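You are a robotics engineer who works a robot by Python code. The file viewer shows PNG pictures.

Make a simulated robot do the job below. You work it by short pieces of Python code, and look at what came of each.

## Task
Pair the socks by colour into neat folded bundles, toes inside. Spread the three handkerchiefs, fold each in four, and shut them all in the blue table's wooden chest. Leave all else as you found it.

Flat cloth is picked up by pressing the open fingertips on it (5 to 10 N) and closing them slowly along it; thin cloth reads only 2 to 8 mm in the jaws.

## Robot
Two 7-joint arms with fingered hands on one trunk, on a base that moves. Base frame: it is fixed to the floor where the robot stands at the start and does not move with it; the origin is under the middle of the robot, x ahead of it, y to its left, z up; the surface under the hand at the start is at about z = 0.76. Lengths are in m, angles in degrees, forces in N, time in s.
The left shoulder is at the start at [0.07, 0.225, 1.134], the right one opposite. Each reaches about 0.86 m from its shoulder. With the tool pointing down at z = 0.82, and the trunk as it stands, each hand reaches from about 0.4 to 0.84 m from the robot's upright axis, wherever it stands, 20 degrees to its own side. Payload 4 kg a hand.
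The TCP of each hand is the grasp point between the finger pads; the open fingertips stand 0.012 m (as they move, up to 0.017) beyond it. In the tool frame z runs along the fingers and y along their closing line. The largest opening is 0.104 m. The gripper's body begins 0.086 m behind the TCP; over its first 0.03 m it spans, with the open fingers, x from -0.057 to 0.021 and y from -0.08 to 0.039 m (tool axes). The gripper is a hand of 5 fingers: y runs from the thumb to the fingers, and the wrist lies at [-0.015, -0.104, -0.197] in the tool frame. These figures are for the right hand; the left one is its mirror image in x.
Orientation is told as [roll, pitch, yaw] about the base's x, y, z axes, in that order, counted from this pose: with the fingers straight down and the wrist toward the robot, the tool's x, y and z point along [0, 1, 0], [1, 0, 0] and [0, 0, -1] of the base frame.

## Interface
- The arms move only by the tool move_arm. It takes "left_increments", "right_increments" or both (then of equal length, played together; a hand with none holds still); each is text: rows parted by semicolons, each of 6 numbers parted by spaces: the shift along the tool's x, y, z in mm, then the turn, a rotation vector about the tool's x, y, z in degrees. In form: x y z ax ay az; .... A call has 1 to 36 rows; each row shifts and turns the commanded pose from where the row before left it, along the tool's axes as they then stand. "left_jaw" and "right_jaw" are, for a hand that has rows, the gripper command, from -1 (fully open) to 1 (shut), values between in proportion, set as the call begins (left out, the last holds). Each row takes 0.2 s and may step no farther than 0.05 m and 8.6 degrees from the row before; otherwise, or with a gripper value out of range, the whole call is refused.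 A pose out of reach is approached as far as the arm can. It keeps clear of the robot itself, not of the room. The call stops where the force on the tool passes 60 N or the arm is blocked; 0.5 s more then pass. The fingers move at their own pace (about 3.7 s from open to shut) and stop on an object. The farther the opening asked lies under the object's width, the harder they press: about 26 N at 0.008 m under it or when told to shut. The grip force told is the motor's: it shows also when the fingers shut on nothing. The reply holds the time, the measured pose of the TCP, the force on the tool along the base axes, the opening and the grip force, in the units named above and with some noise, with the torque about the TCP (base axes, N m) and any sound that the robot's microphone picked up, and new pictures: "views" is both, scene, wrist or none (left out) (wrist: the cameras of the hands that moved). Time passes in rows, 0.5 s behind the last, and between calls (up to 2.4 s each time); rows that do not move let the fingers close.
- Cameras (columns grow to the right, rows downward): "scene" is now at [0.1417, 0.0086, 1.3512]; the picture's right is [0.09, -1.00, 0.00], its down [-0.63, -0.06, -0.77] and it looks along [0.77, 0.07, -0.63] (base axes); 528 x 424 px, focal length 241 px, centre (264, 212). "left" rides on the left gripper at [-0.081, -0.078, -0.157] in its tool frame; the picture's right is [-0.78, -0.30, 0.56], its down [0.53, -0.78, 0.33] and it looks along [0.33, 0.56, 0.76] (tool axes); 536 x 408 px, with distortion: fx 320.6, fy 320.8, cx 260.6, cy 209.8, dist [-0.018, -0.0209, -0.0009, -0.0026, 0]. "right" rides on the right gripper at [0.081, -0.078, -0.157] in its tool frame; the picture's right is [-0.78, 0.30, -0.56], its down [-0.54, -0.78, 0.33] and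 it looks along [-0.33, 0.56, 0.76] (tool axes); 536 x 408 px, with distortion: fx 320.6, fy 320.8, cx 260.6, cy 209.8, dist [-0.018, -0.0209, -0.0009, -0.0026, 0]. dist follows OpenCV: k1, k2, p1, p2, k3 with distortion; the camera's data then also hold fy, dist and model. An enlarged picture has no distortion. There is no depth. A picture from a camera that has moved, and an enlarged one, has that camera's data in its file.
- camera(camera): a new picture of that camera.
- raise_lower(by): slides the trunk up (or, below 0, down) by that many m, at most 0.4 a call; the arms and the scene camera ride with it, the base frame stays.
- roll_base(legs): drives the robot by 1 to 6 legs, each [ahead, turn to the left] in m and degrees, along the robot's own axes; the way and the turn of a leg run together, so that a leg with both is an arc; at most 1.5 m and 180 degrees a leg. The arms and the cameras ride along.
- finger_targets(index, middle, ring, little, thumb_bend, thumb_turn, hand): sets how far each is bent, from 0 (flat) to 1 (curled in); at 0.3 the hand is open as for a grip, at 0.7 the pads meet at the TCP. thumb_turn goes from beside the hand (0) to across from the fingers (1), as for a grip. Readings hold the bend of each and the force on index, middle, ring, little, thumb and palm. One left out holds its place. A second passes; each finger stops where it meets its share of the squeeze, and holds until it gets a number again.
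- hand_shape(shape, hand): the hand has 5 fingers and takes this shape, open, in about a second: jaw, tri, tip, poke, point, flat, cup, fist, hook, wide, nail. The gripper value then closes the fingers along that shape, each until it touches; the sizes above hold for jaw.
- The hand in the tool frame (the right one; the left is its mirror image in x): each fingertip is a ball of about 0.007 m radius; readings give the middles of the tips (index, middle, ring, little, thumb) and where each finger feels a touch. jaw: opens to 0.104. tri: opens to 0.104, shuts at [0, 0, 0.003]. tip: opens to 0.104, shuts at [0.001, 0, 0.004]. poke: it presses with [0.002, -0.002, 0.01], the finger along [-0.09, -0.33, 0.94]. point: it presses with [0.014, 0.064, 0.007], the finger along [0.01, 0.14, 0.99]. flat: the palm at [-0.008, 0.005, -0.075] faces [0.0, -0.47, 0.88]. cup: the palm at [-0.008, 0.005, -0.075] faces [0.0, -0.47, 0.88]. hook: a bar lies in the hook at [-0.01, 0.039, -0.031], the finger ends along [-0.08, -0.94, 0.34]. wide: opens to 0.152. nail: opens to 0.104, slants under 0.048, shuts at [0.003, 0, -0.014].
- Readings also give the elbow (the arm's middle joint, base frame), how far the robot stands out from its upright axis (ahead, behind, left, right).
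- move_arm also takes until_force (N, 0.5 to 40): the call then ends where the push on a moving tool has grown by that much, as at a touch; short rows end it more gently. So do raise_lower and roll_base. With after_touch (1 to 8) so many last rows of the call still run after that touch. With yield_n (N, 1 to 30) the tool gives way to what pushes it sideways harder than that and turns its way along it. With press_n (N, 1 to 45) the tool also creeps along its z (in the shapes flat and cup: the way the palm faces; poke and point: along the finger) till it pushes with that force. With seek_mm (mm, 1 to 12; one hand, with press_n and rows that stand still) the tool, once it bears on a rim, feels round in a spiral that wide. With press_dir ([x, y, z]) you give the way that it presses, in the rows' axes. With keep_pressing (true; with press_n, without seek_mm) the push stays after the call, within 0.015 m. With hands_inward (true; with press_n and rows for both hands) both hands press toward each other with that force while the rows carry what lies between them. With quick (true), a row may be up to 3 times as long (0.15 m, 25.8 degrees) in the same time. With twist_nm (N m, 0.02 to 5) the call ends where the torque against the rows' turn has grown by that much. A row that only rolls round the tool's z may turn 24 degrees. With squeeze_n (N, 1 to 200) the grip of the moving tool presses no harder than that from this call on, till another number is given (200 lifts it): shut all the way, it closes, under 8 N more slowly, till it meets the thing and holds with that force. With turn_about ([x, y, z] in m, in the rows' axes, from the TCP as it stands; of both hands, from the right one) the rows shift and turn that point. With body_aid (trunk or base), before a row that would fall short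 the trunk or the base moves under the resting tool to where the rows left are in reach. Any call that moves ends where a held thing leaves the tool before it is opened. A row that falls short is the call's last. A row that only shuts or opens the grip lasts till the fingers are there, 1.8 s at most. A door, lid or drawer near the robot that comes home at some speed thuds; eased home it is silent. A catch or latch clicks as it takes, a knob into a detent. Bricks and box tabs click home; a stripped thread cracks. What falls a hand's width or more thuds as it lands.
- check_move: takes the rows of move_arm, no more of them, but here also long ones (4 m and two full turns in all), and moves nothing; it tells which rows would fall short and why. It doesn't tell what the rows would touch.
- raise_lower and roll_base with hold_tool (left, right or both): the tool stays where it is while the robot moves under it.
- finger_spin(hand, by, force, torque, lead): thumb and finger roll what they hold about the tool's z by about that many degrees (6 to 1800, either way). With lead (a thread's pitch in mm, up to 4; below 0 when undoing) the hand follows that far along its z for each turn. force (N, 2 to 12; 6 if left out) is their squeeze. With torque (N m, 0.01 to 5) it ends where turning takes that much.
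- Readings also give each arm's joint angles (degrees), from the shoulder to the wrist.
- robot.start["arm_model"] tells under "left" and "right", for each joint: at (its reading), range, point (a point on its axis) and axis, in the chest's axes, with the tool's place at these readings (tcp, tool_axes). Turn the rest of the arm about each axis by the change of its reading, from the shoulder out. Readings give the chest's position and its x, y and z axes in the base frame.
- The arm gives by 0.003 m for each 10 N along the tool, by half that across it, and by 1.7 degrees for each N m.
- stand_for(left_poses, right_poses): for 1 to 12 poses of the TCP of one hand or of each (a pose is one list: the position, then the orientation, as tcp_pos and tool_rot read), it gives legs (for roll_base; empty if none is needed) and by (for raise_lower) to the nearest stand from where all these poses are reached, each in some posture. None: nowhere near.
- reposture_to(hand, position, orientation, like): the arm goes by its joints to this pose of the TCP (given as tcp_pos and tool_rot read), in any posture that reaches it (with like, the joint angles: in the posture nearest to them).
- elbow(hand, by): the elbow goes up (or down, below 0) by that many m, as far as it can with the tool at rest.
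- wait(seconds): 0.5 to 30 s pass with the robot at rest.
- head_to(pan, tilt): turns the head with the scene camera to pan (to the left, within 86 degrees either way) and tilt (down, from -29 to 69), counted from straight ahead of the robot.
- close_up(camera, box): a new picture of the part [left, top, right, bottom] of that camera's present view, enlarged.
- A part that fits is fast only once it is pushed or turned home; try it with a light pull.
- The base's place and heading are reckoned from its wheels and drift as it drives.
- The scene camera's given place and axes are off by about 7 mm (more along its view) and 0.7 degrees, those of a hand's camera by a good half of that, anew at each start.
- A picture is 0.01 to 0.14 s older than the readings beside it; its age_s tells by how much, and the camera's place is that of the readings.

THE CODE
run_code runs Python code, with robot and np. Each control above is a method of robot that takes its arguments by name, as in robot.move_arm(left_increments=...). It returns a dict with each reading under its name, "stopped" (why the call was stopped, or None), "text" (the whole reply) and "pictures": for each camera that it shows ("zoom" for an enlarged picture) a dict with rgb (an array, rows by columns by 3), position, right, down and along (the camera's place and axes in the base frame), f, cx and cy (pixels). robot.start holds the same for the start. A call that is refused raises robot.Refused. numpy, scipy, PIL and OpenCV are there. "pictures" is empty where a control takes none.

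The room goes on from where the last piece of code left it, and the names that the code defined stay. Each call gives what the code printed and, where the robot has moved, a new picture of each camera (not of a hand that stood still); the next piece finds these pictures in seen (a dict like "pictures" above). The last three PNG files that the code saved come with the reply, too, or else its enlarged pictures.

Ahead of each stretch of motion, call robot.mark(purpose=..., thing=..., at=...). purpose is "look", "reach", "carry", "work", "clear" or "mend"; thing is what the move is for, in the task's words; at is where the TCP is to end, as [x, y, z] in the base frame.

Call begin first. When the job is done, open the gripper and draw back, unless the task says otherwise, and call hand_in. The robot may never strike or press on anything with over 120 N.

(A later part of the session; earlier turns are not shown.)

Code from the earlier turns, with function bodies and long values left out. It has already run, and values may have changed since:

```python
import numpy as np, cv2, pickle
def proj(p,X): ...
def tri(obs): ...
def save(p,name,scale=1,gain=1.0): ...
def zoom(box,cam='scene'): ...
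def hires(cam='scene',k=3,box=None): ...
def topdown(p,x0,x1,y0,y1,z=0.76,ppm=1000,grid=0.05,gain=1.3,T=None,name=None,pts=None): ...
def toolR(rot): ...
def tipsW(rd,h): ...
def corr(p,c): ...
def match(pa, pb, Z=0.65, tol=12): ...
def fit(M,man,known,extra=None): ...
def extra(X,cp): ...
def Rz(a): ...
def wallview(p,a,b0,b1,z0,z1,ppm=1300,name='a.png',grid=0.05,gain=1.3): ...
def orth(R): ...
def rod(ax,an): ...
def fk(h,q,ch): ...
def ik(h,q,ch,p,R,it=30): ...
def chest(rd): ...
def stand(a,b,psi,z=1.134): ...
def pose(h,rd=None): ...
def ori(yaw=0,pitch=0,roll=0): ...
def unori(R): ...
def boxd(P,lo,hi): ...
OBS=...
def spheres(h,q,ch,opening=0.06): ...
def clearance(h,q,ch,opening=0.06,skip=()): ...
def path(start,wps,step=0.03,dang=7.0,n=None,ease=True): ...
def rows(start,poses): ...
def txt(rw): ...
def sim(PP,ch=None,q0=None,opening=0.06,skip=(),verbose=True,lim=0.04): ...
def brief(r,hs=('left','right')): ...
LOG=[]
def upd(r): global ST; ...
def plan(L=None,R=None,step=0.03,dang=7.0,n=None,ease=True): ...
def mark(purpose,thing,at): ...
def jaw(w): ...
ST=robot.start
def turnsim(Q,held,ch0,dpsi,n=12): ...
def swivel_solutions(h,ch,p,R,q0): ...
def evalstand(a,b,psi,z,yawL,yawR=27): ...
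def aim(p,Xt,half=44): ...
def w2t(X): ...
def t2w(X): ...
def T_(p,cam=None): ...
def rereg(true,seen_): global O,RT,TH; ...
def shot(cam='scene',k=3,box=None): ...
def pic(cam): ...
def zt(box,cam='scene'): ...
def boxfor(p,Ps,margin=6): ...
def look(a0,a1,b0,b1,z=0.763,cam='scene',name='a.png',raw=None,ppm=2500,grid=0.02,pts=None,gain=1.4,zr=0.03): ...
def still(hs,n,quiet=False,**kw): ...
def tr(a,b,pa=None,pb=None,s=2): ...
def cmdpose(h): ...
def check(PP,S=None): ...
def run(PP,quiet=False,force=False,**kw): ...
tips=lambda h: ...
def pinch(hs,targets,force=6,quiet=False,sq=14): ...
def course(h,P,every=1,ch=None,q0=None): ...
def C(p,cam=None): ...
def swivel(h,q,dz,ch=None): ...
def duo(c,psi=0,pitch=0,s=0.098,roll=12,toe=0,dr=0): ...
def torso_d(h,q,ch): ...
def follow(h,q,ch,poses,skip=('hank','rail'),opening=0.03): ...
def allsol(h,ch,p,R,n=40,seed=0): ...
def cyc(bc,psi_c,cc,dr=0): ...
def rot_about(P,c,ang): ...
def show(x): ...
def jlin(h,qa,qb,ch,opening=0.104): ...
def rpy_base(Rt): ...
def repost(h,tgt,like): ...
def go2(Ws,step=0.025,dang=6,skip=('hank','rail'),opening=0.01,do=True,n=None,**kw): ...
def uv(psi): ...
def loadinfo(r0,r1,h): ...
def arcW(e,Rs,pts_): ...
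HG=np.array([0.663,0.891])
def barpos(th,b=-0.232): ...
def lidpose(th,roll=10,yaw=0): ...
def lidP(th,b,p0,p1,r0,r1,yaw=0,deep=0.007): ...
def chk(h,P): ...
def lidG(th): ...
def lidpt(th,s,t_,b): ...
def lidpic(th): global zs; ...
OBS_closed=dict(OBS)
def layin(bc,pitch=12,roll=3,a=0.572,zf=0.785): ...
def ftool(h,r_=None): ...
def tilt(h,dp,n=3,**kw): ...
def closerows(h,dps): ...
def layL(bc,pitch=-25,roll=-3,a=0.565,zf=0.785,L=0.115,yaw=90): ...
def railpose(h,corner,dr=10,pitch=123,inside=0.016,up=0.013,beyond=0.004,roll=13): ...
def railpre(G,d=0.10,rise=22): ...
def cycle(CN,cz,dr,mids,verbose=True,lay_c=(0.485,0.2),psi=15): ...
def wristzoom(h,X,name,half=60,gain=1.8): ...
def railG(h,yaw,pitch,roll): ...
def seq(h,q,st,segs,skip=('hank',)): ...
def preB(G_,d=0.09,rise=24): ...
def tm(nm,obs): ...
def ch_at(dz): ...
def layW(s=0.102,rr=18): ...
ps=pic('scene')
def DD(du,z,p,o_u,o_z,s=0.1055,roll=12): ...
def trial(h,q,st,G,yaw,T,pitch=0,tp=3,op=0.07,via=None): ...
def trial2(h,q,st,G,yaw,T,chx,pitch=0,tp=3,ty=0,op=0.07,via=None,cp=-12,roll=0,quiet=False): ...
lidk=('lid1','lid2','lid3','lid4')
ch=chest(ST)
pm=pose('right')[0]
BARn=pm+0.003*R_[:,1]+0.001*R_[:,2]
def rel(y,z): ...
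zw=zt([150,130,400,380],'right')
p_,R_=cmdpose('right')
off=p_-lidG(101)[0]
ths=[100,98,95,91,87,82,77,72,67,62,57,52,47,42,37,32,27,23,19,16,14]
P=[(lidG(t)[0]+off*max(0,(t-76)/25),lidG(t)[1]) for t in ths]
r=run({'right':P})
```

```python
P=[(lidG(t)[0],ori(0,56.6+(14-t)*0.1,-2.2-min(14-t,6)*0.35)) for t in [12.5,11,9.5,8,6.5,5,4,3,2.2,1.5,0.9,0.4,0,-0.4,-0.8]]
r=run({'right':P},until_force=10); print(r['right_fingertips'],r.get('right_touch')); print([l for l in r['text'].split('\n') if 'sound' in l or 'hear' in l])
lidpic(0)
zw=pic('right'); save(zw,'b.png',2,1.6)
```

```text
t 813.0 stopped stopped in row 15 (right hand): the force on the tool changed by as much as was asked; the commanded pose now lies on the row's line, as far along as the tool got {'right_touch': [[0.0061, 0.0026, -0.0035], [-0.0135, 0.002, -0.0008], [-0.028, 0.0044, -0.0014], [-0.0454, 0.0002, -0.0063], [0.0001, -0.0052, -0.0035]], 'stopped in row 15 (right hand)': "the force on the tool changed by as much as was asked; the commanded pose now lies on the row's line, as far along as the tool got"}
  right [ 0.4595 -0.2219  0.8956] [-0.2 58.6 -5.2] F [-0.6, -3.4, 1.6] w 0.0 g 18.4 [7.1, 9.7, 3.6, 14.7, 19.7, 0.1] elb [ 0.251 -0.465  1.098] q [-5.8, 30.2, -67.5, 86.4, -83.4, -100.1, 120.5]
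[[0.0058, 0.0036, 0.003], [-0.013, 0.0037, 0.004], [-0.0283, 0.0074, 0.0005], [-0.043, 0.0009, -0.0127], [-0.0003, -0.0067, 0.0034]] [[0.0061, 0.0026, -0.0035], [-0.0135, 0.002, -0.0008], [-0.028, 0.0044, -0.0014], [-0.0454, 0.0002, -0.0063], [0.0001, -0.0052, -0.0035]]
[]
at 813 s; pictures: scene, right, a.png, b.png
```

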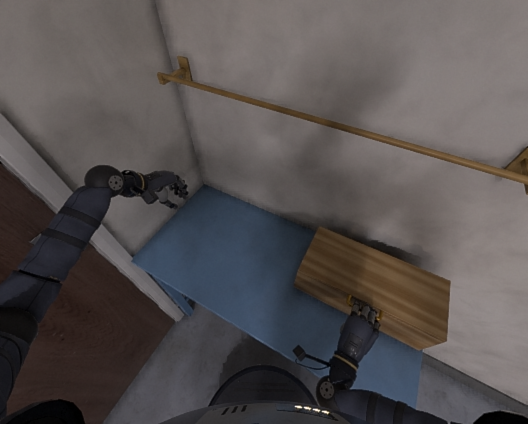

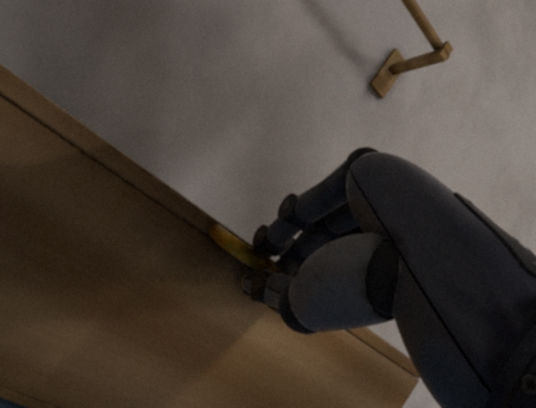

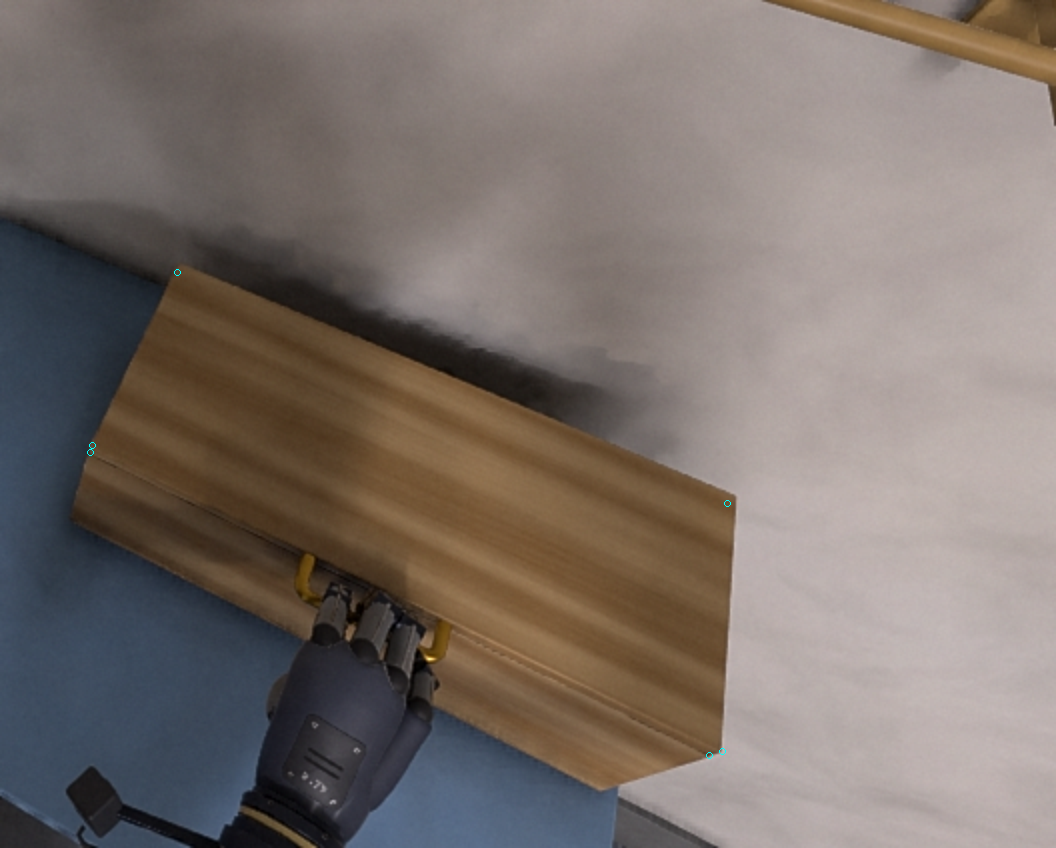

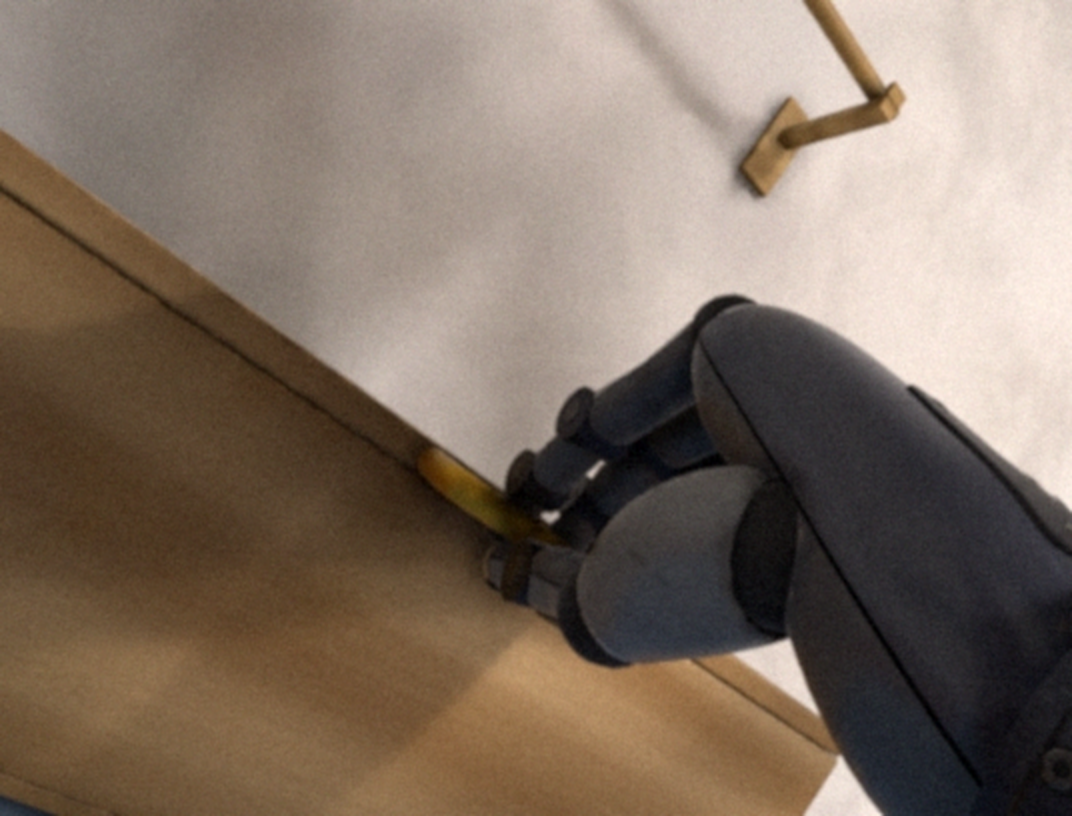

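```python
p_,R_=cmdpose('right')
OBS_open=dict(OBS)
for k in ('cfront','cback','cleft','cright')+lidk: OBS.pop(k,None)
OBS['chest']=OBS_closed['chest']; OBS['chandle']=OBS_closed['chandle']; print(OBS['chest'],OBS['chandle'])
P=[(p_,R_)]*3+[(p_-d*R_[:,2],R_) for d in (0.002,0.008,0.018,0.028)]
P+=path(P[-1],[(np.array([0.418,-0.245,0.925]),ori(4,46,-3)),(np.array([0.405,-0.30,0.945]),ori(12,30,0))],0.02,5)
x=follow('right',np.radians(ST['right_joint angles']),ch,P,skip=('chandle',),opening=0.03); print(len(P),show(x))
print({k:(round(float(d_),3),n_) for k,(d_,n_) in clearance('right',x['Q'][-1],ch,0.06).items() if d_<0.1})
print([round(float(clearance('right',q_,ch,0.03)['chandle'][0]),3) for q_ in x['Q']]); print(chk('right',P))
```

```text
([0.483, -0.446, 0.76], [0.665, -0.03, 0.905]) ([0.45, -0.295, 0.89], [0.49, -0.18, 0.905])
15 ({'err': 0.0002, 'margin': 12, 'jm': (6, 6), 'cl': (0.005, 'chest', 'tip', 2), 'torso': 0.021}, array([-16.,  65., -70., 125., -65., -83., 121.]))
{'chest': (0.064, 'tip'), 'chandle': (0.05, 'tip')}
[0.0, 0.0, 0.0, 0.002, 0.005, 0.01, 0.015, 0.017, 0.022, 0.027, 0.032, 0.037, 0.042, 0.046, 0.048]
['every row is in reach']
at 813 s; pictures: scene
```

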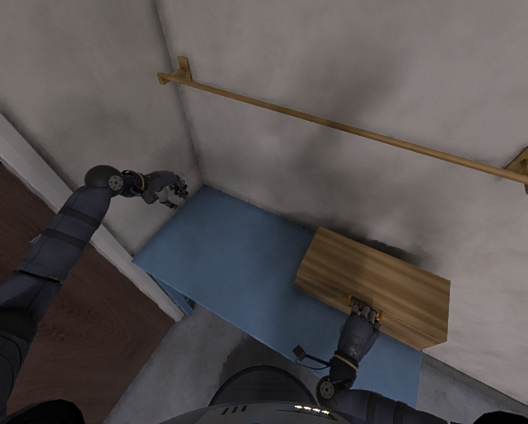

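```python
P=[(p_,R_)]*3+[(p_-d*R_[:,2],R_) for d in (0.002,0.008,0.018,0.029)]
P2=path(P[-1],[(np.array([0.428,-0.226,0.945]),ori(2,46,-3)),(np.array([0.44,-0.23,1.0]),ori(5,33,0)),(np.array([0.475,-0.235,1.055]),ori(8,25,0))],0.025,5)
x=follow('right',np.radians(ST['right_joint angles']),ch,P+list(P2),skip=('chandle',),opening=0.03); print(len(P2),show(x))
print([round(float(clearance('right',q_,ch,0.07)['chandle'][0]),3) for q_ in x['Q'][7:]])
print({k:(round(float(d_),3),n_) for k,(d_,n_) in clearance('right',x['Q'][-1],ch,0.1).items() if d_<0.2}); ok=chk('right',P+list(P2)); print(ok)
assert ok==['every row is in reach'] and x['margin']>4
mark('clear','chest, shut',P2[-1][0])
r=run({'right':P},right_jaw=jaw(0.03),until_force=15); print(r.get('right_touch'))
if not r['stopped']:
    r=run({'right':P2,'left':[cmdpose('left')]*len(P2)},right_jaw=jaw(0.08),left_jaw=jaw(0.08))
ps=pic('scene'); save(ps,'a.png',2,1.3)
lidpic(0); 
import shutil; shutil.copy('a.png','b.png'); save(ps,'a.png',2,1.3)
zw=pic('right'); save(zw,'c.png',2,1.5)
```

```text
10 ({'err': 0.0127, 'margin': 1, 'jm': (4, 15), 'cl': (0.005, 'chest', 'tip', 2), 'torso': 0.02}, array([ -3.,  64., -56., 143., -35., -87.,  95.]))
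[0.034, 0.038, 0.042, 0.047, 0.055, 0.068, 0.082, 0.097, 0.11, 0.113]
{'wall': (0.195, 'tip'), 'rail': (0.184, 'fing'), 'chest': (0.118, 'tip'), 'chandle': (0.108, 'tip')}
['right hand would fall short: row 17 (row 17: joint 4 at its end (1 is at the shoulder); short by 0.011 m and 1.0 degrees; the last pose is in reach with the trunk moved by 0.05 m; with body_aid the robot looks for a place from which the rows are in reach)']
Traceback (most recent call last):
  File "code346", line 6, in <module>
    assert ok==['every row is in reach'] and x['margin']>4
           ^^^^^^^^^^^^^^^^^^^^^^^^^^^^^^^^^^^^^^^^^^^^^^^
AssertionError
at 813 s; pictures: scene
```

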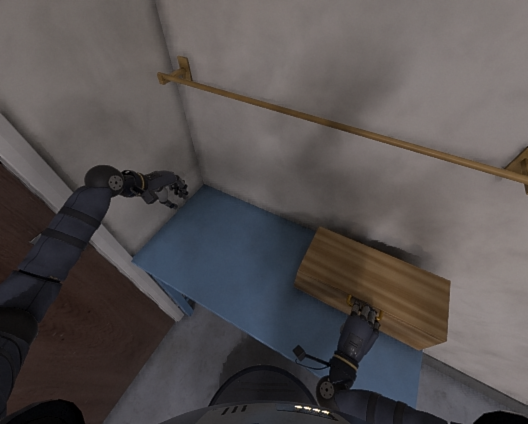

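```python
P2=path(P[-1],[(np.array([0.430,-0.215,0.945]),ori(3,48,-3)),(np.array([0.452,-0.18,1.0]),ori(10,40,0)),(np.array([0.49,-0.12,1.05]),ori(20,34,0))],0.025,5)
x=follow('right',np.radians(ST['right_joint angles']),ch,P+list(P2),skip=('chandle',),opening=0.03); print(len(P2),show(x))
print([round(float(clearance('right',q_,ch,0.07)['chandle'][0]),3) for q_ in x['Q'][7:]])
print({k:(round(float(d_),3),n_) for k,(d_,n_) in clearance('right',x['Q'][-1],ch,0.08).items() if d_<0.2}); ok=chk('right',P+list(P2)); print(ok)
assert ok==['every row is in reach'] and x['margin']>4
mark('clear','chest, shut',P2[-1][0])
r=run({'right':P},right_jaw=jaw(0.03),until_force=15); print(r.get('right_touch'))
if not r['stopped']:
    r=run({'right':P2,'left':[cmdpose('left')]*len(P2)},right_jaw=jaw(0.08),left_jaw=jaw(0.08))
lidpic(0)
import shutil; shutil.copy('a.png','b.png')
ps=pic('scene'); save(ps,'a.png',2,1.3)
zw=pic('right'); save(zw,'c.png',2,1.5)
```

```text
10 ({'err': 0.0002, 'margin': 10, 'jm': (4, 16), 'cl': (0.005, 'chest', 'tip', 2), 'torso': 0.02}, array([  7.,  47., -61., 134., -43., -79.,  83.]))
[0.033, 0.037, 0.04, 0.045, 0.055, 0.067, 0.081, 0.097, 0.114, 0.122]
{'wall': (0.194, 'tip'), 'rail': (0.176, 'fing'), 'chest': (0.113, 'tip'), 'chandle': (0.119, 'tip')}
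['every row is in reach']
t 816.3 stopped None {}
  right [ 0.4344 -0.2201  0.9111] [-0.8 58.4 -3.6] F [-0.5, -1.5, -0.3] w 0.0304 g 0.0 [0.0, 0.0, 0.1, 0.0, 0.0, 0.0] elb [ 0.231 -0.476  1.101] q [-10.5, 30.1, -65.2, 91.1, -87.9, -99.8, 118.2]
None
t 819.5 stopped None {}
  right [ 0.4907 -0.1208  1.0499] [20.1 34.2 -0.1] F [-1.2, -3.0, -0.2] w 0.079 g 0.1 [0.0, 0.0, 0.0, 0.0, 0.1, 0.1] elb [ 0.325 -0.513  1.152] q [2.7, 46.1, -57.1, 134.0, -44.2, -76.4, 81.1]
  left [0.45   0.365  1.0352] [-0.1  7.9 -4.8] F [-0.6, -0.2, -0.3] w 0.0798 g 0.1 [0.1, 0.0, 0.1, 0.0, 0.0, 0.0] elb [0.022 0.32  1.167] q [26.4, 39.1, -20.7, 88.5, 58.7, -58.4, -13.4]
at 819 s; pictures: scene, right, left, b.png, a.png, c.png
```

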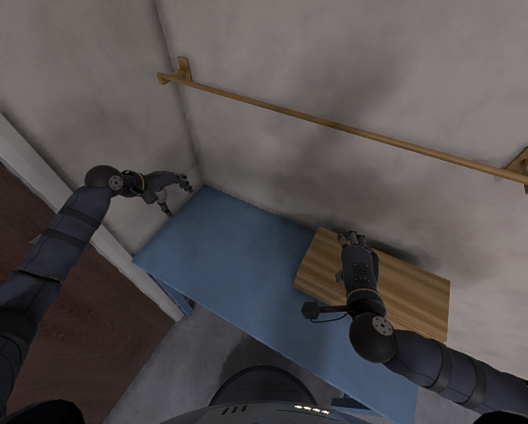

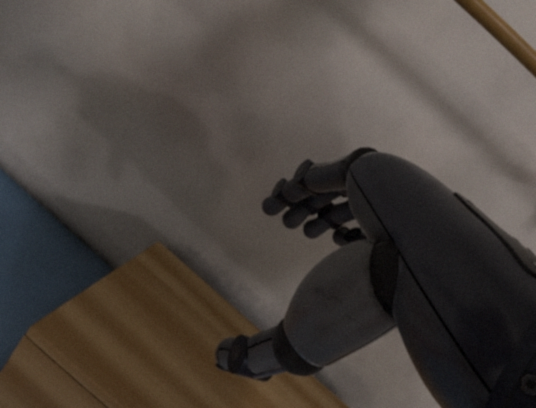

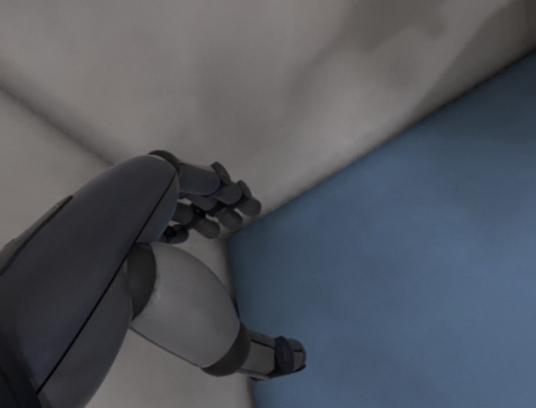

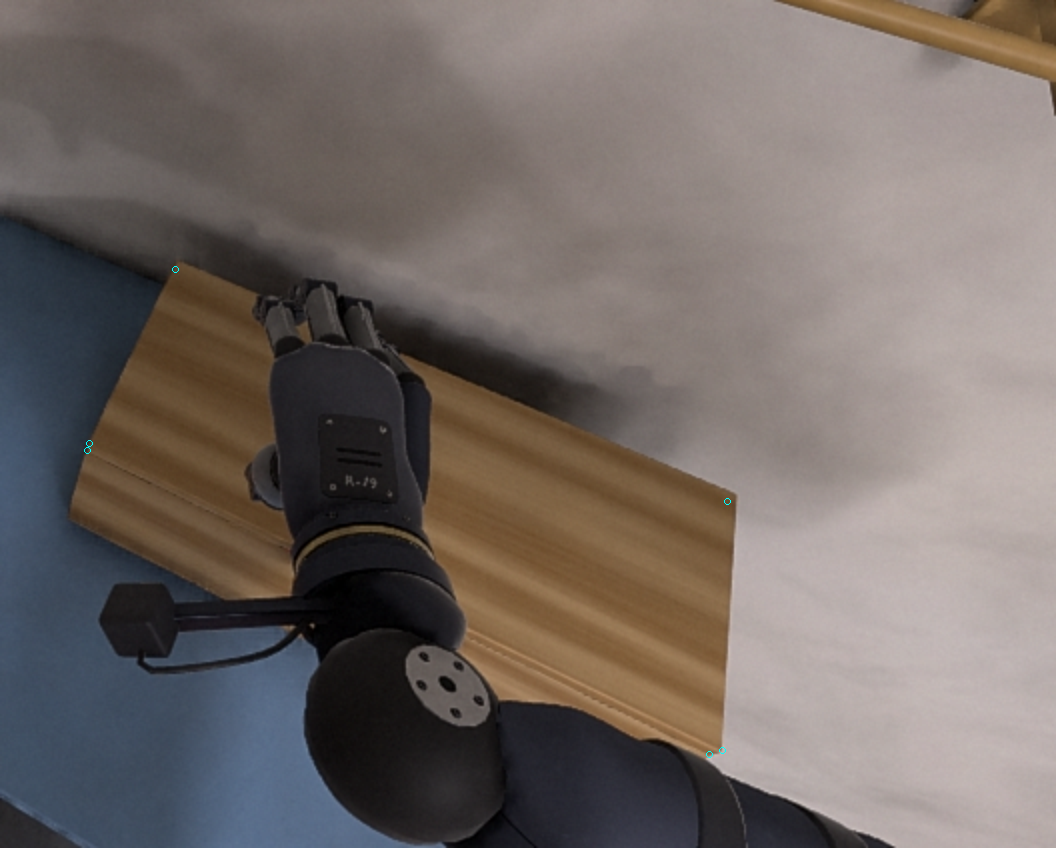

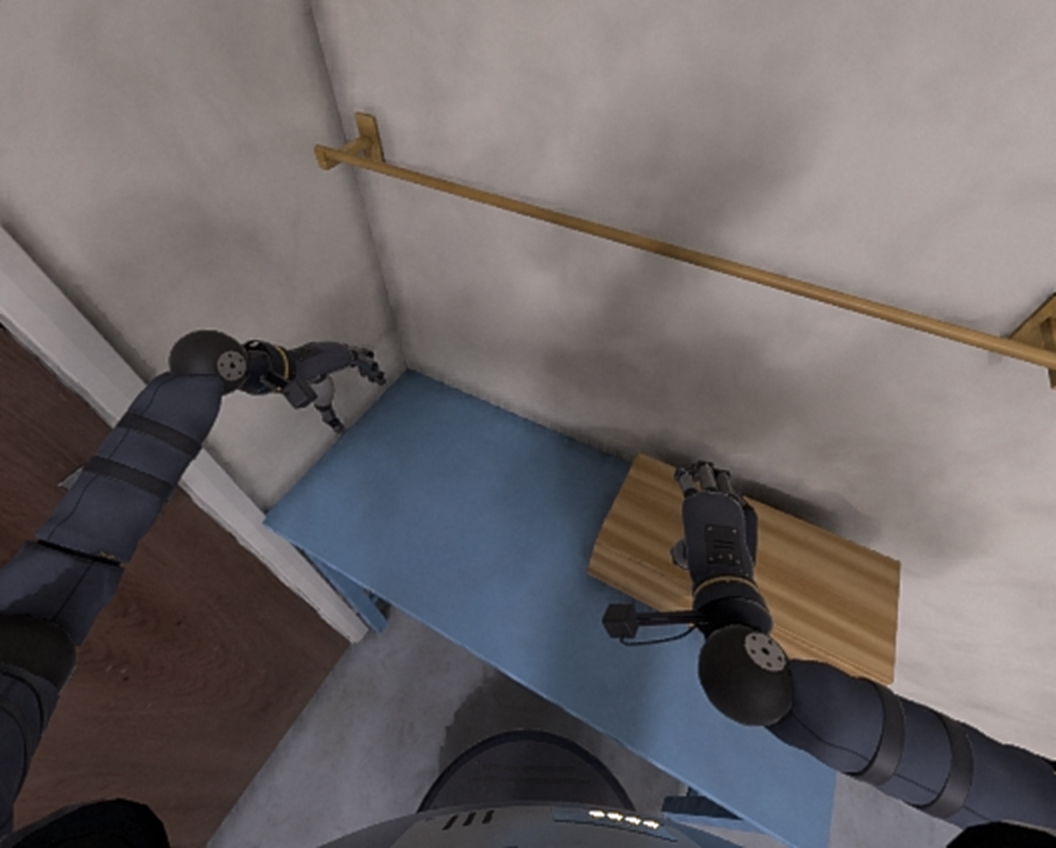

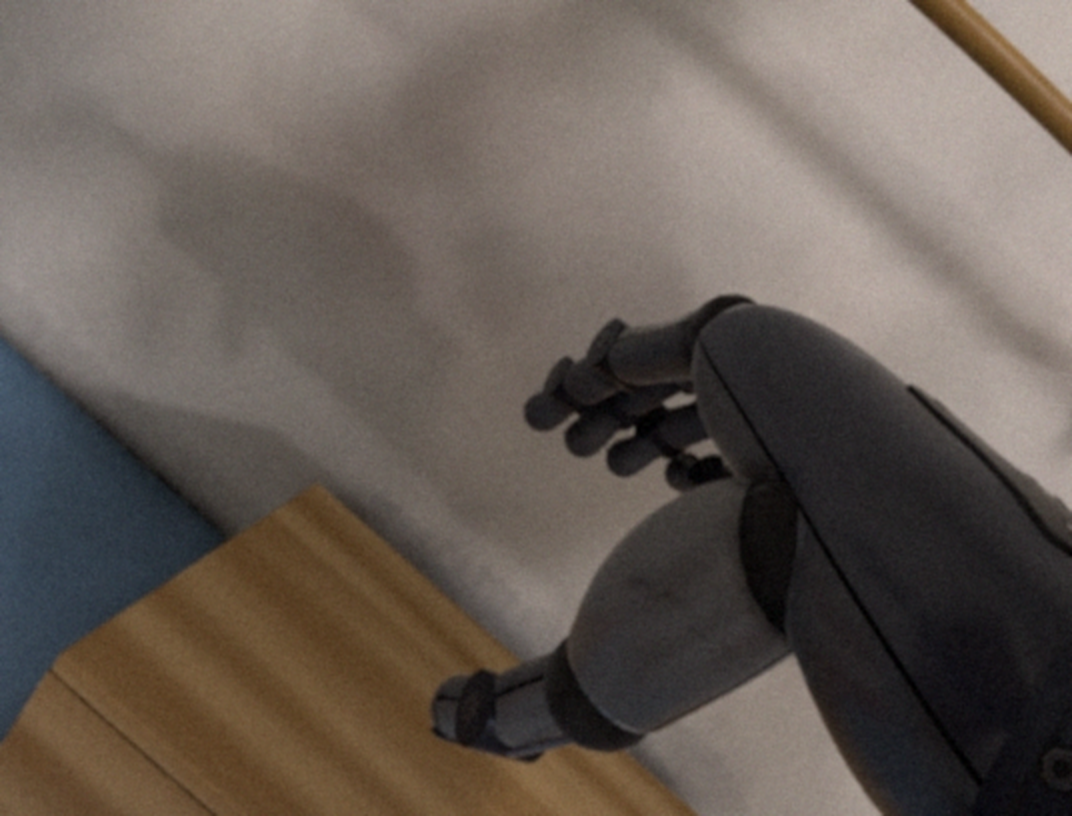

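```python
mx=(0,None)
for r_ in LOG:
    t=r_.get('text','')
    s=[l for l in t.split('\n') if any(w in l.lower() for w in ('sound','thud','click','heard','bump','left the tool','crack'))]
    if s or r_.get('stopped'): print(r_['clock'],r_.get('stopped'),s)
    for h in ('left','right'):
        if h+'_ft_force' in r_:
            f=float(np.linalg.norm(r_[h+'_ft_force']))
            if f>mx[0]: mx=(f,r_['clock'],h)
print(len(LOG),mx)
```

```text
29.6 stopped in row 5 (left hand): the force on the tool changed by as much as was asked; the commanded pose now lies on the row's line, as far along as the tool got []
330.4 stopped in row 5 (left hand): the force on the tool changed by as much as was asked; the commanded pose now lies on the row's line, as far along as the tool got []
489.2 stopped in row 3 (right hand): the held thing left the tool; the commanded pose is now the measured one ['stopped in row 3 (right hand): the held thing left the tool; the commanded pose is now the measured one']
813.0 stopped in row 15 (right hand): the force on the tool changed by as much as was asked; the commanded pose now lies on the row's line, as far along as the tool got []
299 (13.185218997043622, 700.4, 'right')
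at 819 s; pictures: none, as the robot has not moved
```

Request:
hand_in()

```text
Handed in.
```

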